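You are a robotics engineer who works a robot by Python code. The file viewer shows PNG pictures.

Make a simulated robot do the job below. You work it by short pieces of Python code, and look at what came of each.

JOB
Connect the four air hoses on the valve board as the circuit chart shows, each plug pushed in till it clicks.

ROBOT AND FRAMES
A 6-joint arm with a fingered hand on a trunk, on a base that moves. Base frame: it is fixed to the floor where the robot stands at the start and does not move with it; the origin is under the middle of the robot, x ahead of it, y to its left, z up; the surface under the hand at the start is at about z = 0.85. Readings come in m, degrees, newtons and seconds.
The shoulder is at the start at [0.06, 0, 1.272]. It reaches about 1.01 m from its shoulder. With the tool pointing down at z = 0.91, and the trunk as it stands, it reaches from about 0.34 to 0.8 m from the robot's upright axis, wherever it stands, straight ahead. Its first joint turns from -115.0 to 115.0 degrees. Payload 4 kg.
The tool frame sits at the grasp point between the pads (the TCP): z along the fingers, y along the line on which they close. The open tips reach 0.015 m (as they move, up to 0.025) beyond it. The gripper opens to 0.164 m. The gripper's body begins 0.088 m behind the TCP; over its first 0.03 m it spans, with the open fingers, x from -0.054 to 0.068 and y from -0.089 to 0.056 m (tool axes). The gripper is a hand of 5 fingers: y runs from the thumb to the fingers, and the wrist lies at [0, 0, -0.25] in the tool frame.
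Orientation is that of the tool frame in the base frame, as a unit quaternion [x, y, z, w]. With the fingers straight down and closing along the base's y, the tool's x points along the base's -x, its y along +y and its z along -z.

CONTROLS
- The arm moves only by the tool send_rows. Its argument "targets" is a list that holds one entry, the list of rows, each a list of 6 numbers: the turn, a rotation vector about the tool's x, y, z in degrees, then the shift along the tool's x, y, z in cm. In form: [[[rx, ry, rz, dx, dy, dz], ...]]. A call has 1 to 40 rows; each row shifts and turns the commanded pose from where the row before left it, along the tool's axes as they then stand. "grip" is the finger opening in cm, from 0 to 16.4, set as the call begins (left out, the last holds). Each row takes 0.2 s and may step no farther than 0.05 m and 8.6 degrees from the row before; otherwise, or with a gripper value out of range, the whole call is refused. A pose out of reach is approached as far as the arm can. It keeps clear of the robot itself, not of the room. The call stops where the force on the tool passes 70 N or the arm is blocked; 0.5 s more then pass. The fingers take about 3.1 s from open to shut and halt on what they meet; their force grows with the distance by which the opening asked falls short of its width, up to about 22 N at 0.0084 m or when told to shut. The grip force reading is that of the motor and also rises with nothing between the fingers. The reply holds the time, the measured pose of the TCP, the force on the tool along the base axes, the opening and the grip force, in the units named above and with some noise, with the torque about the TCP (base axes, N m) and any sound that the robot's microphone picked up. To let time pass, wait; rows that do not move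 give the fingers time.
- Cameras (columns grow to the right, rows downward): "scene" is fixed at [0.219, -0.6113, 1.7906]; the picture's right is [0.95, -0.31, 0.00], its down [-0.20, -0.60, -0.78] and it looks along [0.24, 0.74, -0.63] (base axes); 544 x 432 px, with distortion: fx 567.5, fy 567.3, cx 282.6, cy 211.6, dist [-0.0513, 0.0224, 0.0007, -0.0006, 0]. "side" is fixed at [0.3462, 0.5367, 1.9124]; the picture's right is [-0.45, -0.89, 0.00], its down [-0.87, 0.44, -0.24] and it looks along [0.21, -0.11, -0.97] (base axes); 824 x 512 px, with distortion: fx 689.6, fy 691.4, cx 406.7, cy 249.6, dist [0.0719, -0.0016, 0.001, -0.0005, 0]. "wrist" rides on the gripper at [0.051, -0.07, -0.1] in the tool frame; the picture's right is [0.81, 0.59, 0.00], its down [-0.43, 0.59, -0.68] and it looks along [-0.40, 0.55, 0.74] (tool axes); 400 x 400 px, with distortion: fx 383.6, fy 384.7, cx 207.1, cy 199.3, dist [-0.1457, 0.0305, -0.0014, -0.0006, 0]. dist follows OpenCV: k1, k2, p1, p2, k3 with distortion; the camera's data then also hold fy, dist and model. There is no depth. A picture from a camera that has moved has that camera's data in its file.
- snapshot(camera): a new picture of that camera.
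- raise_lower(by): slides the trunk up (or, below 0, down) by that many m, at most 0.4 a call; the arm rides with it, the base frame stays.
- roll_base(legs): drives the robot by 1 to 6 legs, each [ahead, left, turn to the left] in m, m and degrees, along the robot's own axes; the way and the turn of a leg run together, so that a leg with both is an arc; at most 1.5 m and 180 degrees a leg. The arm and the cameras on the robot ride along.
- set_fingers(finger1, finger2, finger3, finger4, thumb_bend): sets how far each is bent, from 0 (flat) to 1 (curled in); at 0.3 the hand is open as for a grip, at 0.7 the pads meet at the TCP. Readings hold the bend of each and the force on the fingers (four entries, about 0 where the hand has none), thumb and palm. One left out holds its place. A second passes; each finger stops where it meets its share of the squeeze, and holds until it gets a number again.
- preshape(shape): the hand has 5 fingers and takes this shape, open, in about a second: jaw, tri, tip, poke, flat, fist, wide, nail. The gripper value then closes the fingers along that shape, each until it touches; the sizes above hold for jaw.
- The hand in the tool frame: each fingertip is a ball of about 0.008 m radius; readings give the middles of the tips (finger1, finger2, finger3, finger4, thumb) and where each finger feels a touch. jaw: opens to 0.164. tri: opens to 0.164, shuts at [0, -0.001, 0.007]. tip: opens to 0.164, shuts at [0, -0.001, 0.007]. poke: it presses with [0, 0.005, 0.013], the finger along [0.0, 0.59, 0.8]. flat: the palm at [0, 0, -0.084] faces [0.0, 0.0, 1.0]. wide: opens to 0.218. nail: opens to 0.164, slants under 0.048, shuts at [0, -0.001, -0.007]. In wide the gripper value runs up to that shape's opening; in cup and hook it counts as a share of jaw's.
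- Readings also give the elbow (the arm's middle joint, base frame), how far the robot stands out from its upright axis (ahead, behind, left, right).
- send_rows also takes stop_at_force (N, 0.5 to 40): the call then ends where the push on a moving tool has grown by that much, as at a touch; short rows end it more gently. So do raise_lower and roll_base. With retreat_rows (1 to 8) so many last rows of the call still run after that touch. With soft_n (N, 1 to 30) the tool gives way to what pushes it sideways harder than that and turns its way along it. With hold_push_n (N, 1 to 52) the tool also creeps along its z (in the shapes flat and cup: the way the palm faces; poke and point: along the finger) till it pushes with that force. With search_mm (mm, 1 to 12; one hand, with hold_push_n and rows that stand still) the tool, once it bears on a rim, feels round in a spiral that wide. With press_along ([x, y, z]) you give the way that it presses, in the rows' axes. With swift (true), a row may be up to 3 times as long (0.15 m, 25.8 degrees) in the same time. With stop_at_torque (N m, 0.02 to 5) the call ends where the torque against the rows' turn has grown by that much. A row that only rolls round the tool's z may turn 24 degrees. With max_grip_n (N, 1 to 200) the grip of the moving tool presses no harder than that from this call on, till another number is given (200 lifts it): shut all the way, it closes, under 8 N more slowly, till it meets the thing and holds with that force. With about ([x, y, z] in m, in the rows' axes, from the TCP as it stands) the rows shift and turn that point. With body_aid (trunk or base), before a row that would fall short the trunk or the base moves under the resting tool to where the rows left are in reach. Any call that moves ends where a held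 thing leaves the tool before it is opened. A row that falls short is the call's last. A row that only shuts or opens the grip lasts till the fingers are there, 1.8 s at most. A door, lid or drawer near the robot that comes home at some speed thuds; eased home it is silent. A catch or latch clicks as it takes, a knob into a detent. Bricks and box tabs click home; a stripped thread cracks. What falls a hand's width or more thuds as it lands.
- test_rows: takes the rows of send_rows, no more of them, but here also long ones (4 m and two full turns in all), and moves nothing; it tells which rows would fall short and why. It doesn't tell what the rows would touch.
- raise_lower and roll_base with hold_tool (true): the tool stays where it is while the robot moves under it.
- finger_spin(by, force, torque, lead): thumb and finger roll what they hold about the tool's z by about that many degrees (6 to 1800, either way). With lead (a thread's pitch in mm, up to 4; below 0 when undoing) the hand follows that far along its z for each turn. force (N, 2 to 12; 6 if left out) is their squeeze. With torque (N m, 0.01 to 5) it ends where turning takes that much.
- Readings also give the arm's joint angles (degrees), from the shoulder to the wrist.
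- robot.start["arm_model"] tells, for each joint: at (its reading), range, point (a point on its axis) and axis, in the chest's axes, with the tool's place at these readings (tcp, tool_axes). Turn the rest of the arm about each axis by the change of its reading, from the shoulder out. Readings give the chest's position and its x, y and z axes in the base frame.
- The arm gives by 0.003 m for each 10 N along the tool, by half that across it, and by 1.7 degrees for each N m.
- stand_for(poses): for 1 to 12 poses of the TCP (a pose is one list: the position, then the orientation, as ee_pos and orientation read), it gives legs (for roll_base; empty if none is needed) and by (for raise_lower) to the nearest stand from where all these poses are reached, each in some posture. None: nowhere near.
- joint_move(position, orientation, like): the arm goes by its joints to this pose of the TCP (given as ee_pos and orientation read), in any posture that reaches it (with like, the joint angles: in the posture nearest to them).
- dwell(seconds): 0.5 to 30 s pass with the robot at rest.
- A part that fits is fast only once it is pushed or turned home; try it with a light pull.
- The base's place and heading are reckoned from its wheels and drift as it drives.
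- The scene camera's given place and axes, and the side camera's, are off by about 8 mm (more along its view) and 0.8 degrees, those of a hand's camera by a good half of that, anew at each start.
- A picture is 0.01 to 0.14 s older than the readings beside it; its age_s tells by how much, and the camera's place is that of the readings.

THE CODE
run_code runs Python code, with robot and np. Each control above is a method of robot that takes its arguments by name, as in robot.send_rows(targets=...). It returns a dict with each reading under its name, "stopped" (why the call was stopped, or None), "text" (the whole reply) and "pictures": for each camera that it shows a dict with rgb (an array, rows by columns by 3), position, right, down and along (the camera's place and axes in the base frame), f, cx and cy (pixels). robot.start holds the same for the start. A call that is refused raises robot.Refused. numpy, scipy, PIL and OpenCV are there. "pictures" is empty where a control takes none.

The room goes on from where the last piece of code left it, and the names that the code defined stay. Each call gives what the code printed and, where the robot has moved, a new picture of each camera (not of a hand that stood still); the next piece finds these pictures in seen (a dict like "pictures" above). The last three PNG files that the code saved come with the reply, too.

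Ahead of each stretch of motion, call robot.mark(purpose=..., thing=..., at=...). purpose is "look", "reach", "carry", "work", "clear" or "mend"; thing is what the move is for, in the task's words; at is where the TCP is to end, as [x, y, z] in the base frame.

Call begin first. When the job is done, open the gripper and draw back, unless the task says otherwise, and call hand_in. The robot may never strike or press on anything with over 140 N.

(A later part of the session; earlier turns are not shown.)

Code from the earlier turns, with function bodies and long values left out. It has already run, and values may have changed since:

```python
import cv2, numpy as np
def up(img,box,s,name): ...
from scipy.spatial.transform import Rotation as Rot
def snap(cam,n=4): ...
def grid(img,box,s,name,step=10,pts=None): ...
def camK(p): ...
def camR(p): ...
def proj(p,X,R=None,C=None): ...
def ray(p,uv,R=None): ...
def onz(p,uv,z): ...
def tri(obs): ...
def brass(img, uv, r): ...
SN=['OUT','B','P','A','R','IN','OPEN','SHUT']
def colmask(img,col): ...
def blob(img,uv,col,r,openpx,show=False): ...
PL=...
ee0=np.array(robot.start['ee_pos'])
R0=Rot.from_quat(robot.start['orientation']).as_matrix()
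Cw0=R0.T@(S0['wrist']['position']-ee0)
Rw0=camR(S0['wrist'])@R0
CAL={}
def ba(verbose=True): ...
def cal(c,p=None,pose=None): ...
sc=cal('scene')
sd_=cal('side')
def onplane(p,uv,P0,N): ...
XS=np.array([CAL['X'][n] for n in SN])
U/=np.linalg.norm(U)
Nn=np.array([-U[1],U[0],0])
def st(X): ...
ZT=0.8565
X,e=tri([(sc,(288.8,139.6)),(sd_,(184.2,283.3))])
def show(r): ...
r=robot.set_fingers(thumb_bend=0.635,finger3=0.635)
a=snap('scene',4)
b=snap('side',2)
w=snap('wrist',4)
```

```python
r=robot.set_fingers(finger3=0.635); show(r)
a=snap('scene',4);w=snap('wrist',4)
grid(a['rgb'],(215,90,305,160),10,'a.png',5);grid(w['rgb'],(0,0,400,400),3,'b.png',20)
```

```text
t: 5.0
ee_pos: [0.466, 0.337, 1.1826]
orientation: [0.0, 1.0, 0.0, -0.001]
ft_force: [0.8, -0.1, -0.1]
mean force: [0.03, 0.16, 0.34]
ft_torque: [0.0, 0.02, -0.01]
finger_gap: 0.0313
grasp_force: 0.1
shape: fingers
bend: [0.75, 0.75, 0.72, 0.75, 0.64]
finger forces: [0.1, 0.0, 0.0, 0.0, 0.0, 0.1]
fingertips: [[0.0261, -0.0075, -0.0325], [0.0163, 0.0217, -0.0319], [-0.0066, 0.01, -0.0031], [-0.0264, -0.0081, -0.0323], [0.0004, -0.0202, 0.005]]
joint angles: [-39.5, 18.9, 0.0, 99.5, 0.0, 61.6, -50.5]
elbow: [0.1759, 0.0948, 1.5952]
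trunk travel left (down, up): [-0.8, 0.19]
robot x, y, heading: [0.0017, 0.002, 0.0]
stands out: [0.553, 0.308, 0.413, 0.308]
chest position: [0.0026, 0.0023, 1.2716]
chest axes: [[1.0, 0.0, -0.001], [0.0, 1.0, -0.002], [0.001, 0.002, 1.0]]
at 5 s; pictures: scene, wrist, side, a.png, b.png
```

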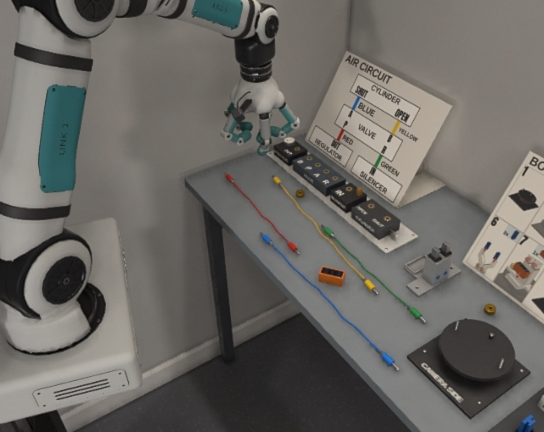

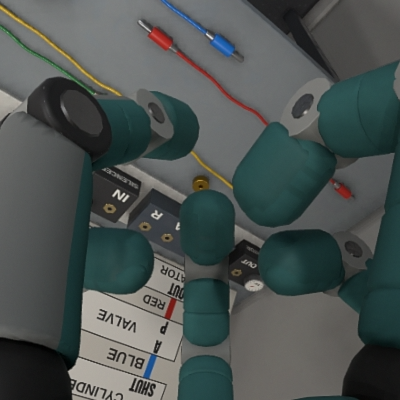

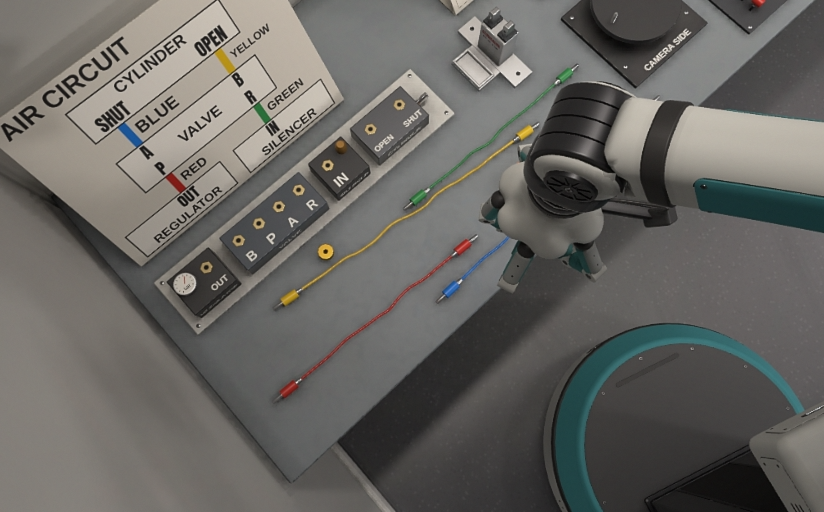

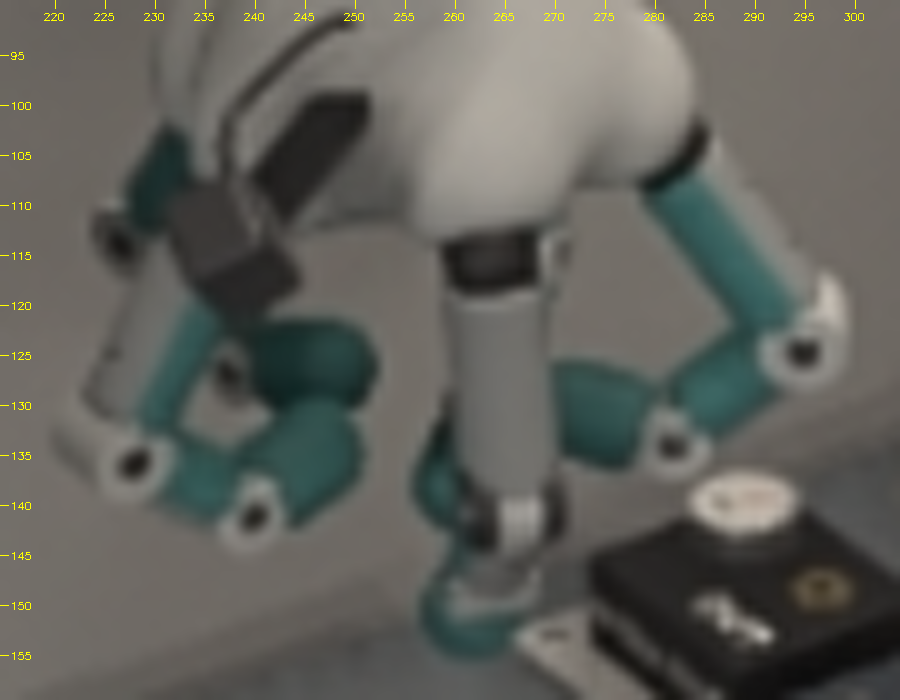

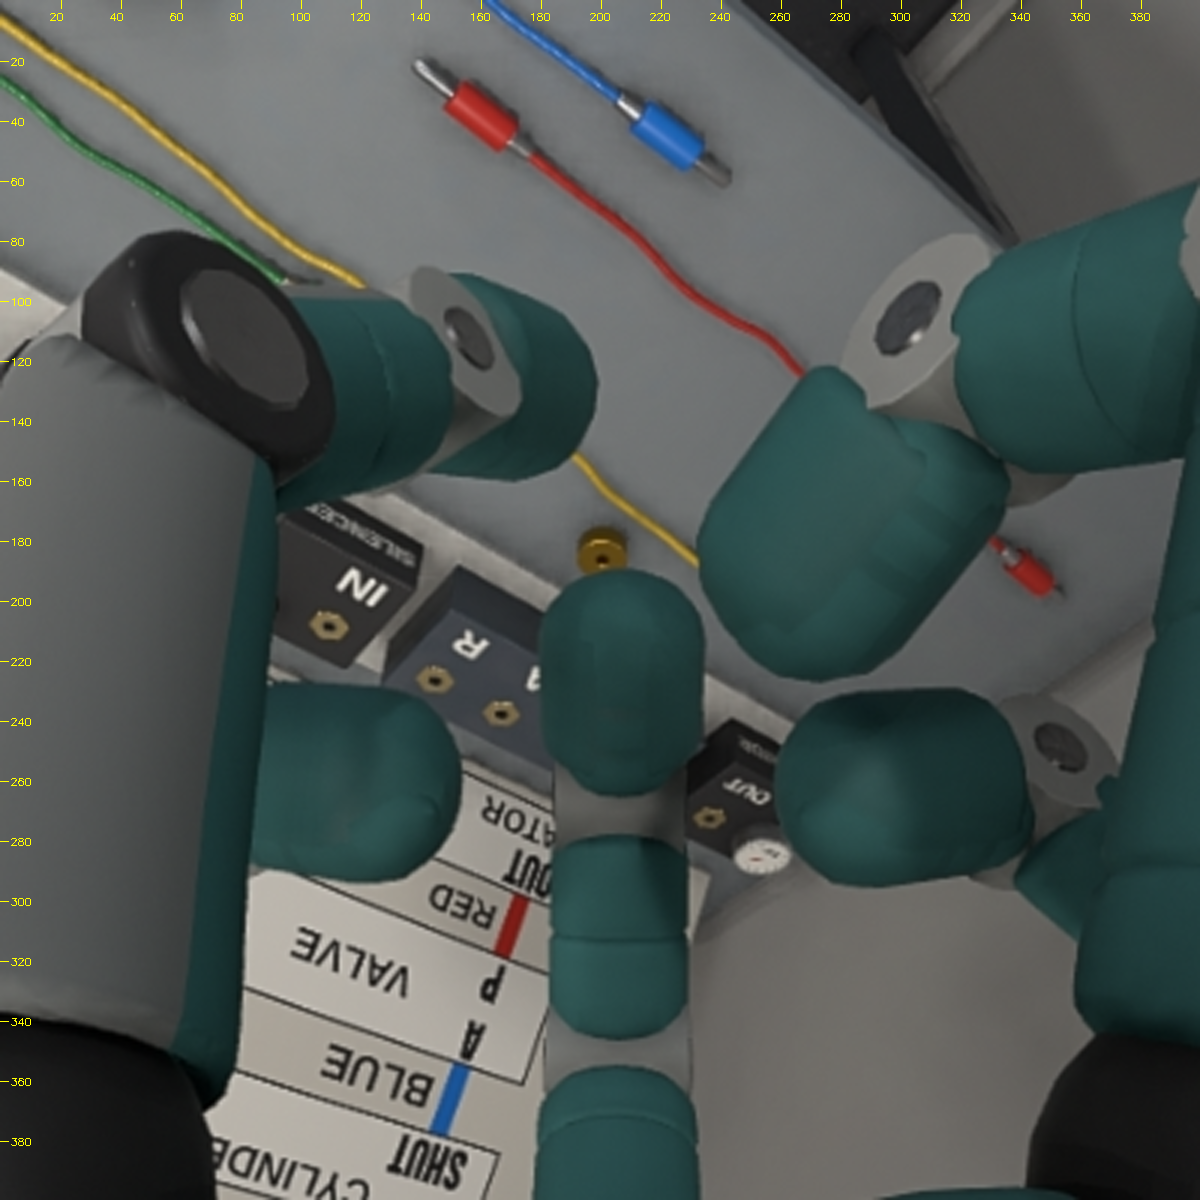

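```python
AM=robot.start['arm_model'];JI=[0,1,3,4,5,6]
Q0=np.array(AM['at'])[JI];QP=np.array(AM['point'])[JI];QA=np.array(AM['axis'])[JI];QA/=np.linalg.norm(QA,axis=1,keepdims=True);QR=np.array(AM['range'])[JI]
TA=np.array(AM['tool_axes']).T;u_,_,v_=np.linalg.svd(TA);TA=u_@v_
def fk(q,chest,full=False):
    R=np.eye(3);t=np.zeros(3);pts=[];axs=[]
    for i in range(6):
        pts.append(R@QP[i]+t+chest);axs.append(R@QA[i])
        Ri=cv2.Rodrigues(QA[i]*np.radians(q[i]-Q0[i]))[0]; t=t+R@(QP[i]-Ri@QP[i]); R=R@Ri
    p=R@np.array(AM['tcp'])+t+chest
    return (p,R@TA,np.array(pts),np.array(axs)) if full else (p,R@TA)
def ik(p,R,chest,q,it=40):
    q=np.array(q,float)
    for k in range(it):
        pp,RR,pts,axs=fk(q,chest,True)
        e=np.r_[p-pp,0.3*cv2.Rodrigues(R@RR.T)[0].ravel()]
        if np.linalg.norm(e)<1e-4: break
        J=np.r_[np.cross(axs,pp-pts).T,0.3*axs.T]
        dq=np.degrees(J.T@np.linalg.solve(J@J.T+1e-5*np.eye(6),e)); dq*=min(1,20/np.abs(dq).max())
        q=q+dq
    return q,np.linalg.norm(e)
TH1=np.radians(35)
eT=np.array([np.cos(np.radians(198)),np.sin(np.radians(198)),0]);zT=np.array([0,0,1.])
aT=np.cos(TH1)*eT+np.sin(TH1)*zT;bT=-np.sin(TH1)*eT+np.cos(TH1)*zT;cT=np.cross(aT,bT)
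PP=0.0047*eT+0.004*zT
DN=np.array([0,0,-1.])
def Rab(a,b):
    a=a/np.linalg.norm(a);b=b-a*(a@b);b=b/np.linalg.norm(b)
    return np.c_[a,b,np.cross(a,b)]@np.c_[aT,bT,cT].T
def W(s,t,z): X=CAL['X']['OUT']+s*U+t*Nn; return np.array([X[0],X[1],z])
picks={n:(CAL['X'][n],Rab(U*(1 if n[3]=='R' else -1),DN)) for n in PL}
ins={n:(CAL['X'][n]+[0,0,0.017],Rab(DN,Nn)) for n in SN}
def allsol(P,R,chest):
    out=[]
    p=P-R@PP
    for j5 in(-120,0,120):
        for j6 in(-45,45):
            q,e=ik(p,R,chest,[-20,20,90,j5,j6,0])
            q[[3,5]]=(q[[3,5]]+180)%360-180
            if e<1e-3 and not any(np.abs(q-o).max()<2 for o in out): out.append(q)
    return sorted(out,key=lambda q:q[4])
for s,t,z in((0.30,-0.74,1.272),(0.30,-0.74,1.40),(0.3,-0.85,1.05)):
    ch=W(s,t,z);print('stand',s,t,z,ch)
    for n,(P_,R_) in list(picks.items())+list(ins.items()):
        print('  ',n,[q.round().astype(int).tolist() for q in allsol(P_,R_,ch)])
```

```text
stand 0.3 -0.74 1.272 [0.0529 0.2254 1.272 ]
   redL [[-39, 58, 100, -102, -33, -67], [-39, 58, 100, 78, 33, 113]]
   redR [[-35, 56, 106, 129, -44, -134], [-35, 56, 106, -51, 44, 46]]
   yelL [[-27, 64, 83, -122, -41, -56], [-27, 64, 83, 58, 41, 124]]
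   yelR [[-11, 59, 97, 117, -40, -148], [-11, 59, 97, -63, 40, 32]]
   grnL [[-2, 64, 85, -135, -51, -68], [-2, 64, 85, 45, 51, 112]]
   grnR [[0, 63, 86, 117, -38, -161], [0, 63, 86, -63, 38, 19]]
   bluL [[-5, 53, 116, -116, -39, -89], [-5, 53, 116, 64, 39, 91]]
   bluR [[11, 55, 107, 90, -31, -140], [11, 55, 107, -90, 31, 40]]
   OUT [[-50, 65, 85, 57, -33, 40], [-50, 65, 85, -123, 33, -140]]
   B [[-44, 62, 92, 45, -33, 49], [-44, 62, 92, -135, 33, -131]]
   P [[-41, 60, 96, 37, -34, 54], [-41, 60, 96, -143, 34, -126]]
   A [[-37, 59, 99, 30, -35, 59], [-37, 59, 99, -150, 35, -121]]
   R [[-32, 58, 101, 23, -36, 62], [-32, 58, 101, -157, 36, -118]]
   IN [[-26, 57, 104, 13, -36, 67], [-26, 57, 104, -167, 36, -113]]
   OPEN [[-15, 57, 105, -1, -37, 72], [-15, 57, 105, 179, 37, -108]]
   SHUT [[-8, 57, 104, -11, -37, 76], [-8, 57, 104, 169, 37, -104]]
stand 0.3 -0.74 1.4 [0.0529 0.2254 1.4   ]
   redL [[-39, 77, 86, -94, -32, -77], [-39, 77, 86, 87, 32, 103]]
   redR [[-35, 75, 92, 124, -41, -127], [-35, 75, 92, -56, 41, 53]]
   yelL [[-27, 83, 68, -118, -40, -60], [-27, 83, 68, 62, 40, 120]]
   yelR [[-11, 78, 83, 111, -38, -141], [-11, 78, 83, -69, 38, 39]]
   grnL [[-2, 82, 70, -133, -49, -71], [-2, 82, 70, 47, 49, 109]]
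   grnR [[0, 82, 71, 112, -37, -155], [0, 82, 71, -68, 37, 25]]
   bluL [[-5, 73, 102, -108, -36, -99], [-5, 73, 102, 72, 36, 81]]
   bluR [[11, 75, 93, 80, -31, -129], [11, 75, 93, -100, 31, 51]]
   OUT [[-50, 84, 69, 53, -35, 45], [-50, 84, 69, -127, 35, -135]]
   B [[-44, 81, 77, 41, -36, 54], [-44, 81, 77, -139, 36, -126]]
   P [[-41, 79, 81, 34, -38, 59], [-41, 79, 81, -146, 38, -121]]
   A [[-37, 78, 84, 27, -39, 62], [-37, 78, 84, -153, 39, -118]]
   R [[-32, 77, 87, 21, -40, 65], [-32, 78, 87, -159, 40, -115]]
   IN [[-26, 77, 90, 12, -42, 69], [-26, 77, 90, -168, 42, -111]]
   OPEN [[-15, 76, 91, -1, -42, 72], [-15, 76, 91, 179, 42, -108]]
   SHUT [[-8, 77, 90, -10, -42, 75], [-8, 77, 90, 170, 42, -105]]
stand 0.3 -0.85 1.05 [-0.0528  0.1949  1.05  ]
   redL [[-35, 43, 85, -135, -50, -28], [-35, 43, 85, 45, 50, 151]]
   redR [[-32, 39, 92, 143, -66, -162], [-32, 39, 92, -37, 66, 18]]
   yelL [[-25, 56, 61, -141, -63, -27], [-25, 56, 61, 39, 63, 153]]
   yelR [[-12, 46, 79, 138, -60, -179], [-12, 46, 79, -42, 60, 1]]
   grnL [[-4, 54, 64, -144, -74, -44], [-4, 54, 64, 36, 74, 136]]
   grnR [[-2, 53, 65, 139, -59, 169], [-2, 53, 65, -41, 59, -11]]
   bluL [[-7, 32, 103, -139, -59, -53], [-7, 32, 103, 41, 59, 127]]
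   bluR [[6, 37, 94, 131, -45, 174], [6, 37, 94, -49, 45, -6]]
   OUT [[-45, 52, 69, 107, -24, -19], [-45, 52, 69, -73, 24, 161]]
   B [[-40, 48, 77, 98, -19, -12], [-40, 48, 77, -82, 19, 168]]
   P [[-36, 46, 81, 91, -17, -7], [-36, 46, 81, -89, 17, 173]]
   A [[-33, 44, 84, 83, -14, -1], [-33, 44, 84, -97, 14, 179]]
   R [[-29, 43, 87, 73, -11, 7], [-29, 43, 87, -107, 11, -173]]
   IN [[-24, 41, 89, 53, -8, 24], [-24, 41, 89, -127, 8, -156]]
   OPEN [[-15, 40, 91, -6, -6, 77], [-15, 40, 91, 174, 6, -103]]
   SHUT [[-9, 41, 90, -47, -7, 114], [-9, 41, 90, 133, 7, -66]]
at 5 s; pictures: none, as the robot has not moved
```

```python
robot.mark(purpose='reach',thing='yellow hose plug',at=[0.517,0.562,1.183])
r=robot.roll_base(legs=[[0.05,0.225,0]]); show(r); LAST=r
```

```text
t: 7.1
ee_pos: [0.5172, 0.5621, 1.1834]
orientation: [0.001, 1.0, -0.001, -0.001]
ft_force: [0.0, 0.5, 0.2]
ft_torque: [-0.02, 0.03, 0.03]
finger_gap: 0.0313
grasp_force: 0.1
shape: fingers
bend: [0.75, 0.75, 0.63, 0.75, 0.64]
finger forces: [0.0, 0.0, 0.1, 0.0, 0.0, 0.0]
fingertips: [[0.0261, -0.0075, -0.0325], [0.0163, 0.0217, -0.0319], [-0.0128, 0.0178, 0.0063], [-0.0264, -0.0081, -0.0323], [0.0004, -0.0202, 0.005]]
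joint angles: [-39.5, 19.0, 0.0, 99.4, 0.0, 61.6, -50.4]
elbow: [0.2286, 0.3254, 1.5939]
trunk travel left (down, up): [-0.8, 0.19]
robot x, y, heading: [0.0472, 0.225, 0.0]
stands out: [0.553, 0.329, 0.414, 0.309]
chest position: [0.0507, 0.2291, 1.2707]
chest axes: [[1.0, -0.0017, -0.0012], [0.0017, 1.0, -0.0025], [0.0012, 0.0025, 1.0]]
at 7 s; pictures: scene, wrist, side
```

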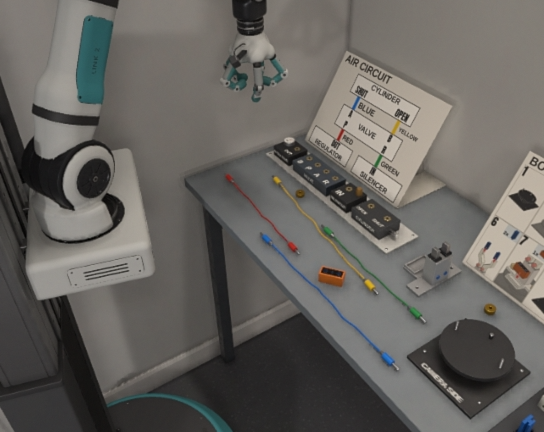

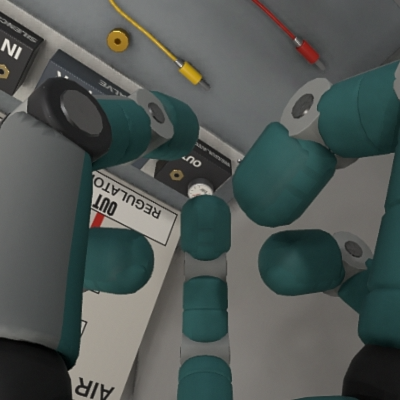

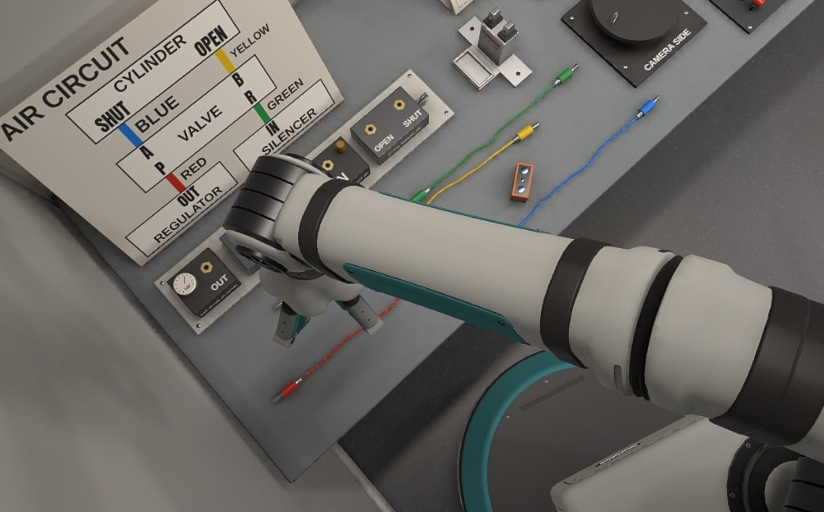

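```python
def pose(r): return Rot.from_quat(r['orientation']).as_matrix(),np.array(r['ee_pos'])
def wpose(w):
    # tool pose recovered from the wrist picture's own (4-decimal) camera data
    R=camR(w).T@Rw0; return R,w['position']-R@Cw0
def wsnap(n=4):
    ims=[];Rs=[];ps=[]
    for i in range(n):
        p=dict(robot.snapshot(camera='wrist')['pictures']['wrist']);ims.append(p['rgb'].astype(np.float32));R,t=wpose(p);Rs.append(R);ps.append(t)
    p['rgb']=np.clip(np.mean(ims,0)+0.5,0,255).astype(np.uint8)
    p['pose']=(Rot.from_matrix(np.array(Rs)).mean().as_matrix(),np.mean(ps,0));p['spread']=np.std(ps,0)
    return p
w1=wsnap();print(w1['pose'],w1['spread'],pose(LAST))
a1=snap('scene');b1=snap('side')
c=cal('wrist',w1,w1['pose'])
names=['OUT','IN','nut','yelL','redL','B']
pr=proj(c,[CAL['X'][n] for n in names]);print(dict(zip(names,pr.round(1).tolist())))
grid(w1['rgb'],(0,0,400,300),3,'a.png',20,pr)
tp=w1['pose'][1]+np.array(LAST['fingertips'])@w1['pose'][0].T
grid(a1['rgb'],(205,30,300,115),10,'b.png',5,proj(cal('scene'),tp));print(proj(cal('scene'),tp))
grid(b1['rgb'],(480,50,690,240),6,'c.png')
```

```text
(array([[-1.    ,  0.0007, -0.0014],
       [ 0.0007,  1.    , -0.0046],
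       [ 0.0014, -0.0046, -1.    ]]), array([0.5144, 0.5619, 1.1823])) [0. 0. 0.] (array([[-1.   ,  0.002, -0.002],
       [ 0.002,  1.   , -0.002],
       [ 0.002, -0.002, -1.   ]]), array([0.5172, 0.5621, 1.1834]))
{'OUT': [173.8, 173.9], 'IN': [-2.7, 69.2], 'nut': [113.9, 39.2], 'yelL': [187.7, 72.0], 'redL': [306.3, 50.8], 'B': [133.3, 149.9]}
[[240.8515  80.2064]
 [241.8173  74.6035]
 [255.0491  88.5638]
 [263.1708  77.1119]
 [253.9431  95.9213]]
at 7 s; pictures: a.png, b.png, c.png
```

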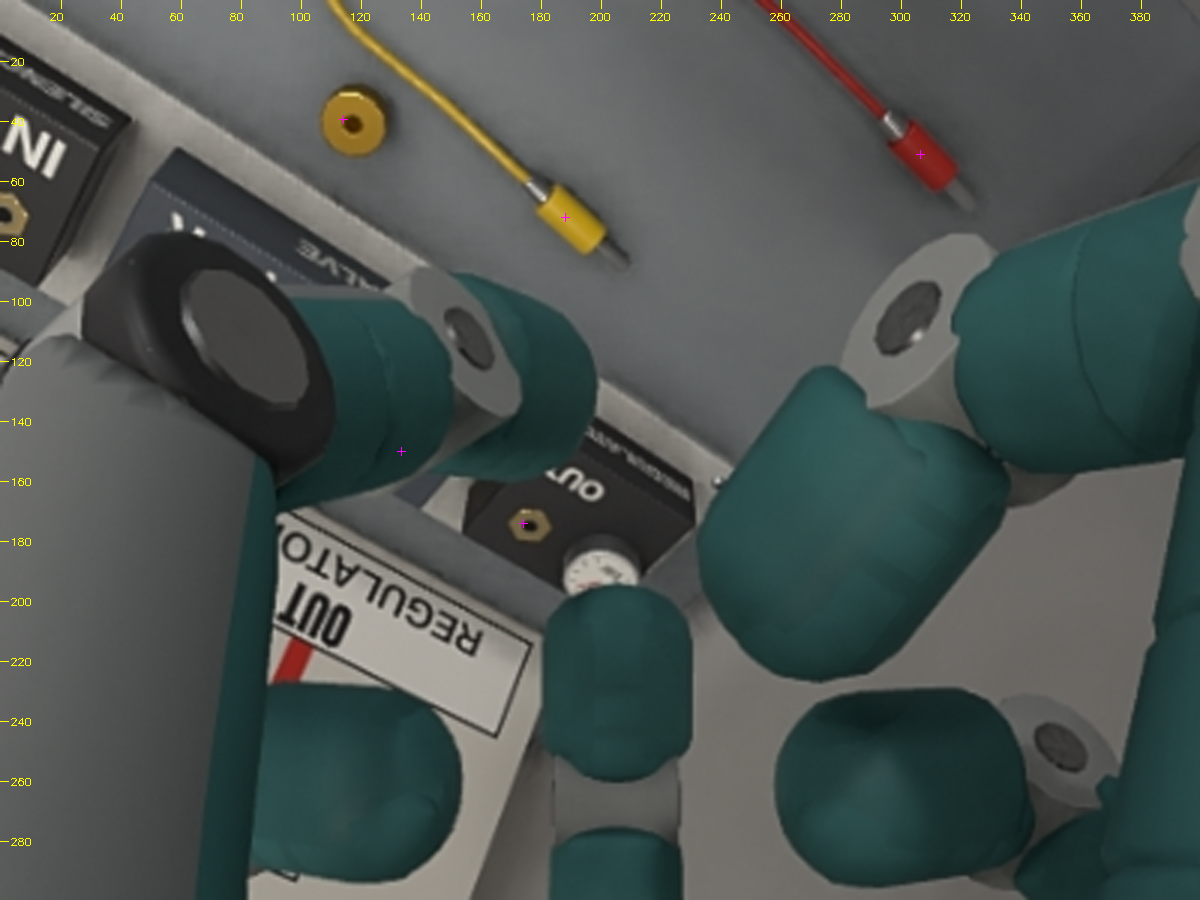

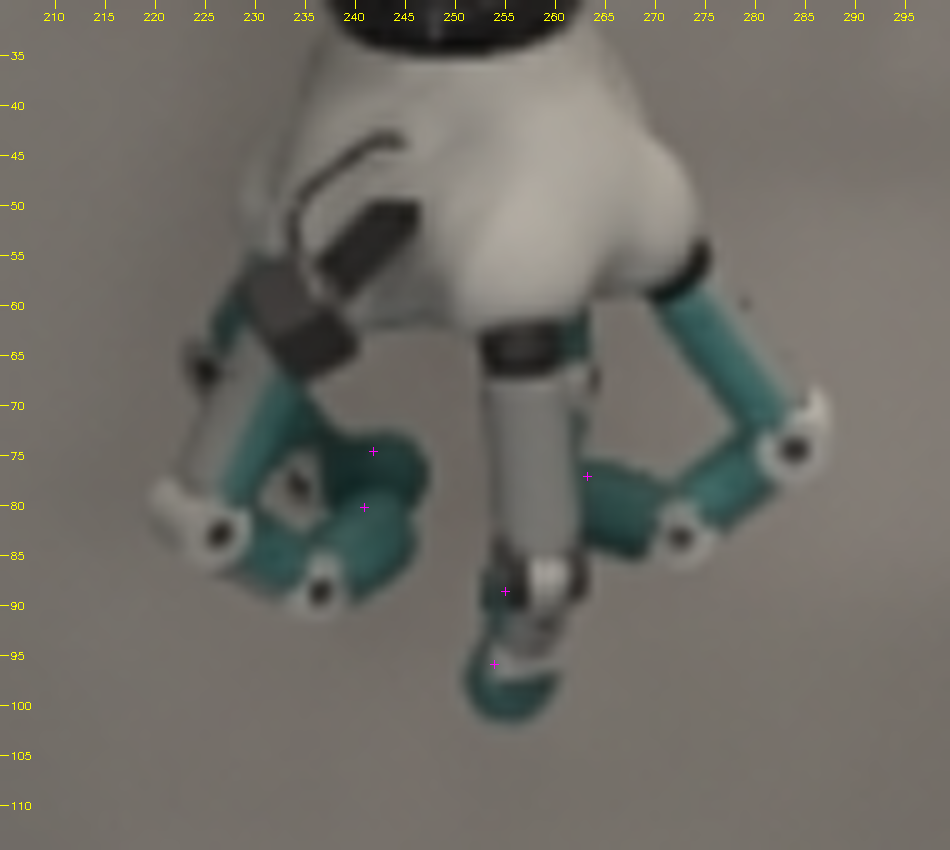

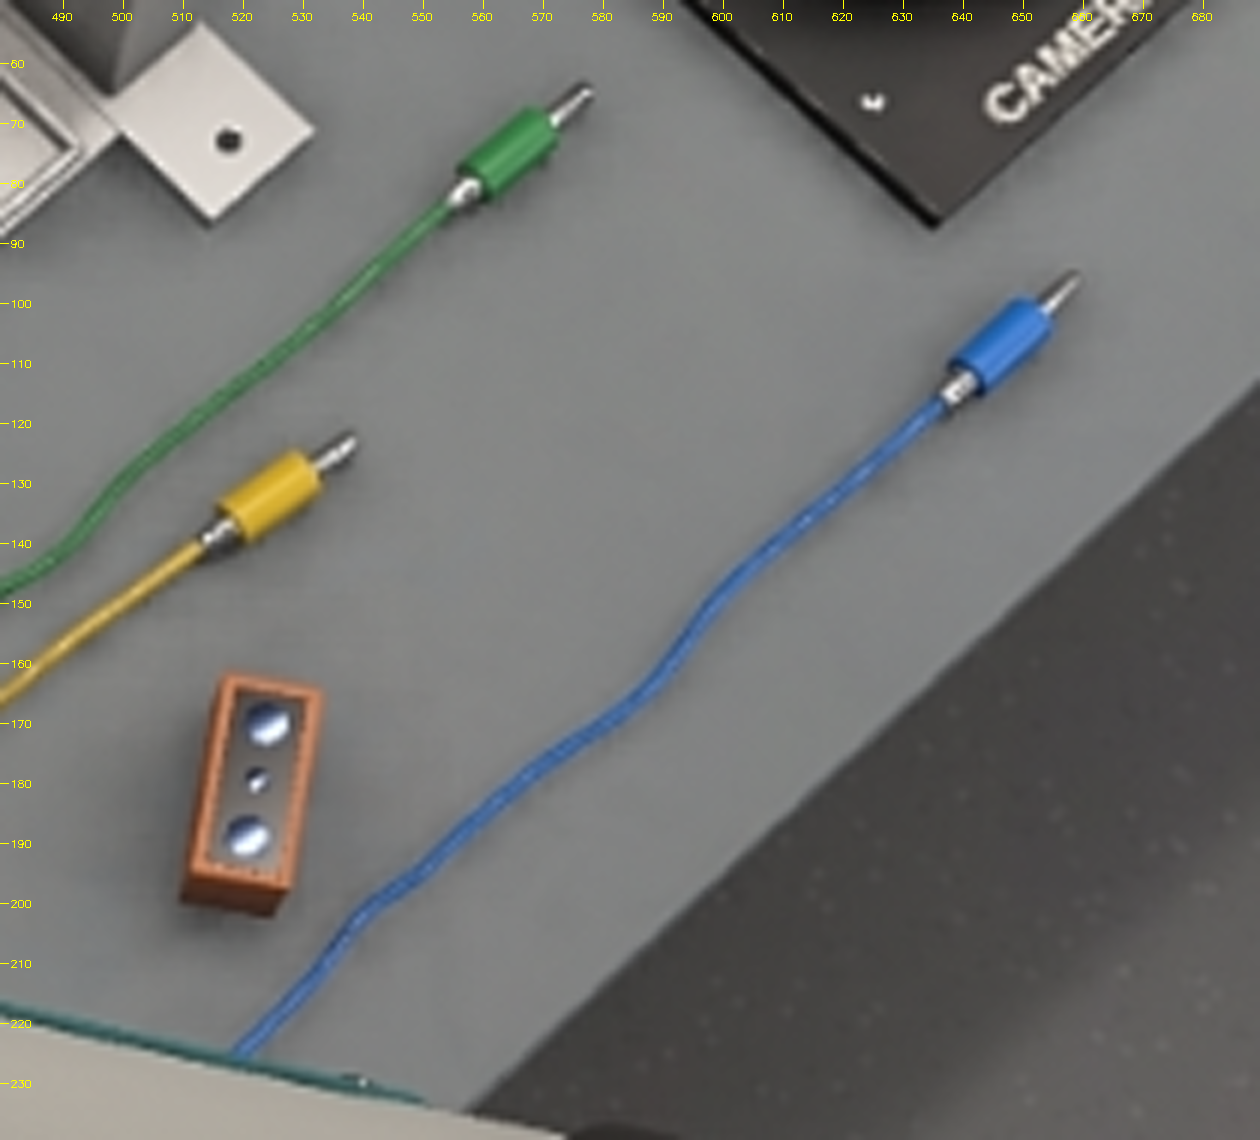

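```python
print(seen['wrist']['position'],w1['position'])
for i in range(2):
    r=robot.dwell(seconds=0.5); w=wsnap(1)
    print(r['ee_pos'],r['orientation'],r['joint angles'],r['chest position'],w['pose'][1],Rot.from_matrix(w['pose'][0]).as_quat())
    q=np.array(r['joint angles'])[JI];p,R=fk(q,np.zeros(3));print(' fk',np.array(r['chest position'])+np.array(r['chest axes']).T@p)
LAST=r
print(np.abs(w['rgb'].astype(float)-w1['rgb']).mean(), blob(w['rgb'],(190,72),'yellow',20,6),blob(w1['rgb'],(190,72),'yellow',20,6))
```

```text
[0.4653 0.4923 1.2848] [0.4653 0.4923 1.2848]
[0.516, 0.5635, 1.1828] [0.002, 1.0, -0.001, 0.0] [-39.5, 19.0, 0.0, 99.5, 0.0, 61.6, -50.4] [0.0508, 0.2289, 1.2719] [0.5149 0.563  1.1821] [ 0.0004  1.     -0.0015 -0.0005]
 fk [0.5153 0.5595 1.1844]
[0.5159, 0.5636, 1.1829] [0.001, 1.0, -0.001, 0.0] [-39.5, 19.0, 0.0, 99.5, 0.0, 61.6, -50.4] [0.0508, 0.2288, 1.2719] [0.5146 0.5631 1.1822] [ 0.0004  1.     -0.0016 -0.0005]
 fk [0.5153 0.5594 1.1844]
1.9936875 (array([190.1435,  73.2083]), np.float64(42.19788907984997), array([11.8587, 23.0465])) (array([190.1944,  73.2045]), np.float64(42.35023444499562), array([11.8389, 23.1025]))
at 8 s; pictures: scene, wrist, side
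```

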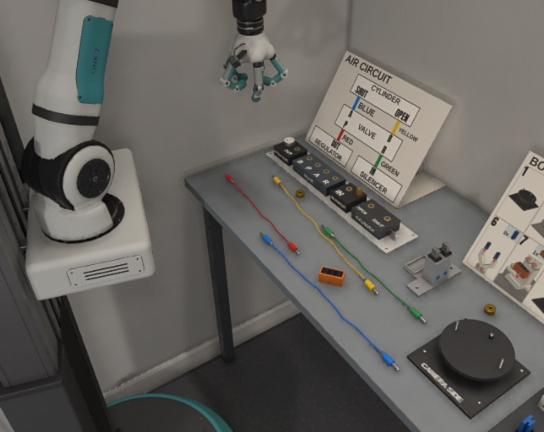

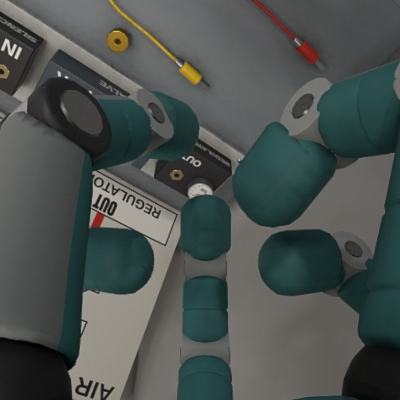

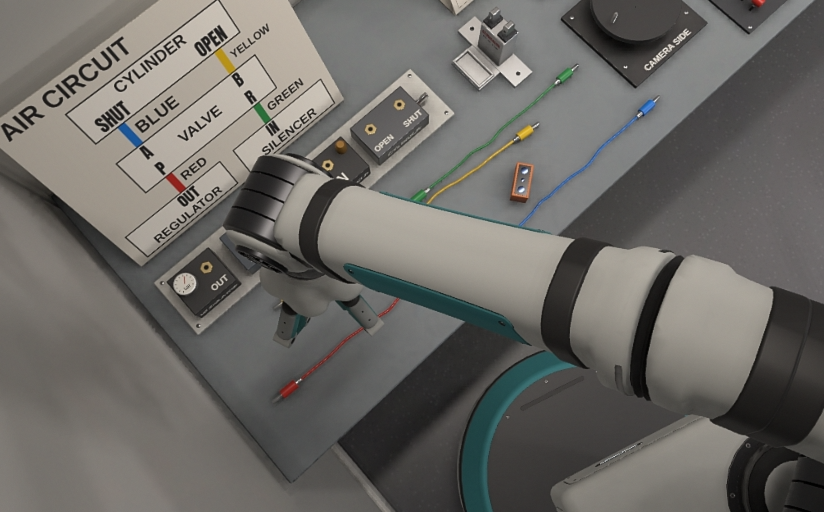

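```python
Rt,pt=pose(LAST); pt=(pt+w1['pose'][1])/2
sc=cal('scene')
# tucked finger joints (scene picture a1), offset by thumb-tip residual
off=np.array([255.4,97.2])-proj(sc,pt+Rt@np.array([0,-0.0202,0.005]))[0];print(off)
for fi,az,pts in((3,198,[(284.0,74.3),(272.7,83.2)]),(0,-18,[(226.5,82.8),(236.6,88.4)])):
    rad=Rt@np.array([np.cos(np.radians(az)),np.sin(np.radians(az)),0]);N=np.cross(rad,[0,0,1.])
    if N@(sc['position']-pt)<0:N=-N
    for k,uv in enumerate(pts):
        X=onplane(sc,np.array(uv)-off,pt+N*0.008,N); print(fi+1,k,'r',round((X-pt)@rad,4),'z',round(pt[2]-X[2],4))
for a_,b_ in(((345,269.5),(517,162)),((341.8,276),(533.5,164.5)),((318.3,271.5),(527.5,197.5)),((321.8,265.5),(511,195))):
    X,e=tri([(sc,a_),(sd_,b_)]);print(X,st(X),np.round(e,1).tolist())
def plugdir(p,cen,ang,z,sgn):
    d=np.array([np.cos(np.radians(ang)),np.sin(np.radians(ang))])*5
    A,B=onz(p,[cen-d,cen+d],z);v=B-A;v/=np.linalg.norm(v)
    return v if v@sgn>0 else -v
ends={'yelR':((513.5,139.8),(538.5,122.6)),'yelL':((301.7,288.7),(273.5,308.3)),'grnR':((554.8,83),(578,64.2)),'grnL':((429.3,188.5),(403.8,208.5)),'bluR':((637.3,116.5),(659.2,95.2)),'bluL':((461.5,279.3),(436,302)),'redR':((452,255),(477,235)),'redL':((301,378.8),(273.3,401.7))}
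PD={}
for n,e in ends.items():
    A,B=onz(sd_,e,0.8633);v=B-A;PD[n]=v/np.linalg.norm(v);print(n,np.linalg.norm(v).round(4),np.degrees(np.arctan2(v@Nn,v@U)).round(1))
```

```text
[1.0904 1.6121]
4 0 r 0.0725 z -0.0461
4 1 r 0.0465 z -0.0244
1 0 r 0.0728 z -0.0462
1 1 r 0.0481 z -0.0252
[0.624  0.2225 0.8837] [[ 0.4613 -0.1922]] [[-0.4, 0.1], [-0.2, -0.6]]
[0.6079 0.2028 0.8872] [[ 0.4758 -0.213 ]] [[-0.4, 0.1], [-0.2, -0.6]]
[0.5653 0.2357 0.8837] [[ 0.4324 -0.2448]] [[-0.2, 0.1], [-0.1, -0.3]]
[0.5812 0.2552 0.8794] [[ 0.4181 -0.2241]] [[-0.2, 0.1], [-0.1, -0.4]]
yelR 0.0503 -7.0
yelL 0.0511 173.4
grnR 0.051 -2.4
grnL 0.0519 176.8
bluR 0.0519 1.9
bluL 0.0526 179.2
redR 0.0505 -3.4
redL 0.0508 177.3
at 8 s; pictures: none, as the robot has not moved
```

```python
robot.mark(purpose='reach',thing='yellow hose plug',at=[0.6675,0.181,0.865])
r=robot.set_fingers(finger4=1.0); show(r); LAST=r
a=snap('scene',4);w=wsnap(2)
grid(a['rgb'],(205,30,300,115),10,'a.png',5);grid(w['rgb'],(0,0,400,400),2,'b.png',20)
```

```text
t: 9.4
ee_pos: [0.5159, 0.5636, 1.1829]
orientation: [0.001, 1.0, -0.001, 0.0]
ft_force: [0.2, 0.0, 0.6]
mean force: [-0.02, -0.14, -0.1]
ft_torque: [0.02, 0.0, 0.0]
finger_gap: 0.0313
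grasp_force: 0.1
shape: fingers
bend: [0.75, 0.75, 0.63, 0.81, 0.64]
finger forces: [0.1, 0.0, 0.0, 0.1, 0.1, 0.0]
fingertips: [[0.0261, -0.0075, -0.0325], [0.0163, 0.0217, -0.0319], [-0.0128, 0.0178, 0.0063], [-0.0105, -0.0029, -0.0264], [0.0004, -0.0202, 0.005]]
joint angles: [-39.5, 19.0, 0.0, 99.5, 0.0, 61.6, -50.4]
elbow: [0.228, 0.3242, 1.5934]
trunk travel left (down, up): [-0.8, 0.19]
robot x, y, heading: [0.0472, 0.225, 0.0]
stands out: [0.538, 0.329, 0.413, 0.309]
chest position: [0.0508, 0.2288, 1.2719]
chest axes: [[1.0, -0.0018, -0.001], [0.0018, 1.0, -0.002], [0.001, 0.002, 1.0]]
at 9 s; pictures: scene, wrist, side, a.png, b.png
```

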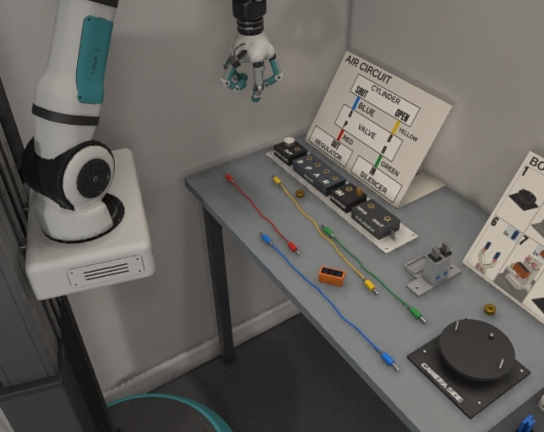

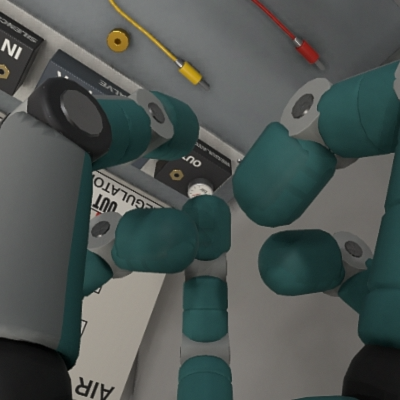

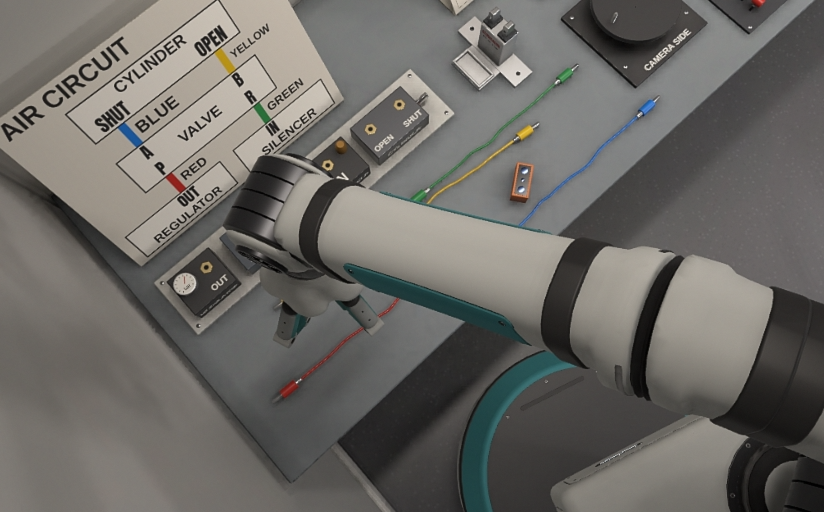

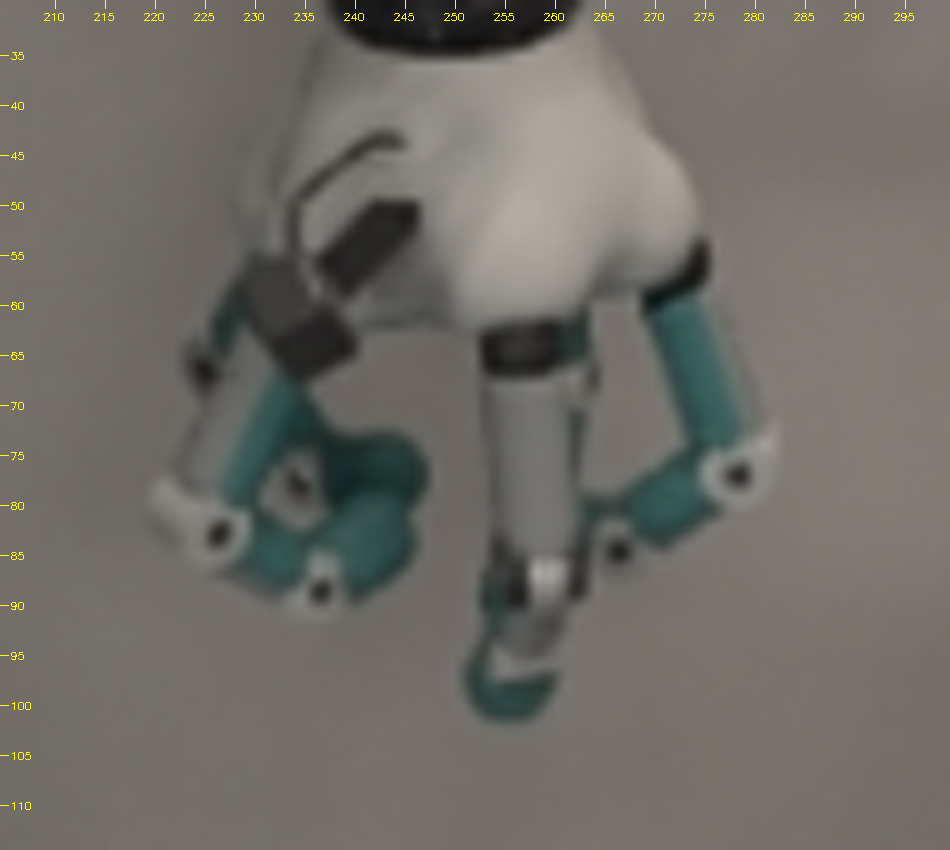

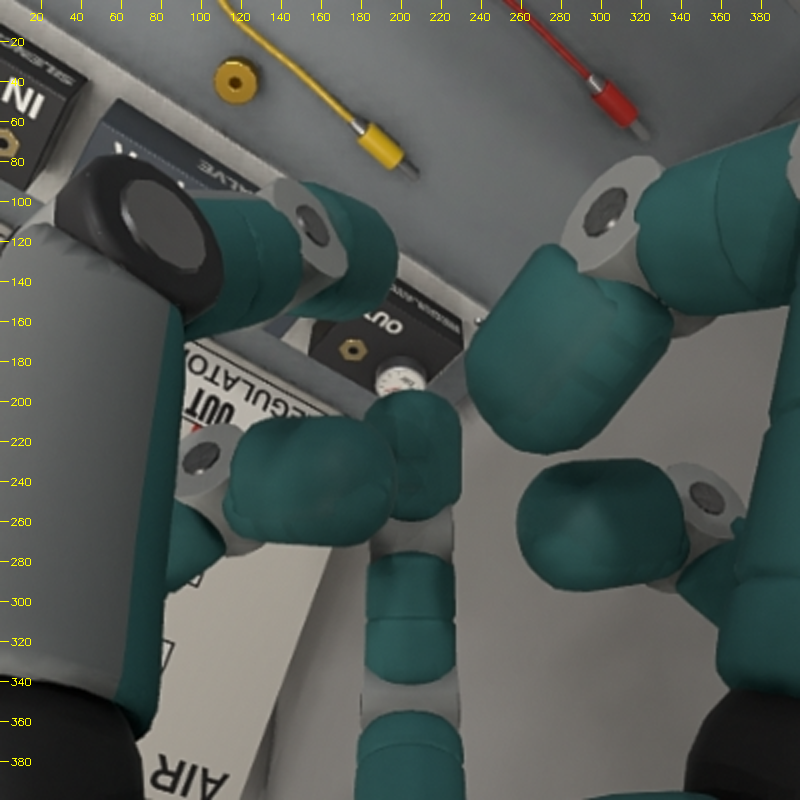

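```python
r=robot.dwell(seconds=2.0); show(r); LAST=r
a=snap('scene',4);w=wsnap(2)
grid(a['rgb'],(205,30,300,115),10,'a.png',5);grid(w['rgb'],(0,0,400,400),2,'b.png',20)
```

```text
t: 11.4
ee_pos: [0.5159, 0.5636, 1.1829]
orientation: [0.001, 1.0, -0.001, 0.0]
ft_force: [-0.2, 0.0, 0.0]
mean force: [0.0, -0.22, 0.01]
ft_torque: [-0.03, -0.01, 0.0]
finger_gap: 0.0313
grasp_force: 0.1
shape: fingers
bend: [0.75, 0.75, 0.63, 0.99, 0.64]
finger forces: [0.1, 0.0, 0.1, 0.0, 0.1, 0.0]
fingertips: [[0.0261, -0.0075, -0.0325], [0.0163, 0.0217, -0.0319], [-0.0128, 0.0178, 0.0063], [0.0186, 0.0055, -0.0441], [0.0004, -0.0202, 0.005]]
joint angles: [-39.5, 19.0, 0.0, 99.5, 0.0, 61.6, -50.4]
elbow: [0.228, 0.3242, 1.5934]
trunk travel left (down, up): [-0.8, 0.19]
robot x, y, heading: [0.0472, 0.225, 0.0]
stands out: [0.526, 0.329, 0.413, 0.309]
chest position: [0.0508, 0.2288, 1.2719]
chest axes: [[1.0, -0.0018, -0.001], [0.0018, 1.0, -0.002], [0.001, 0.002, 1.0]]
at 11 s; pictures: scene, wrist, side, a.png, b.png
```

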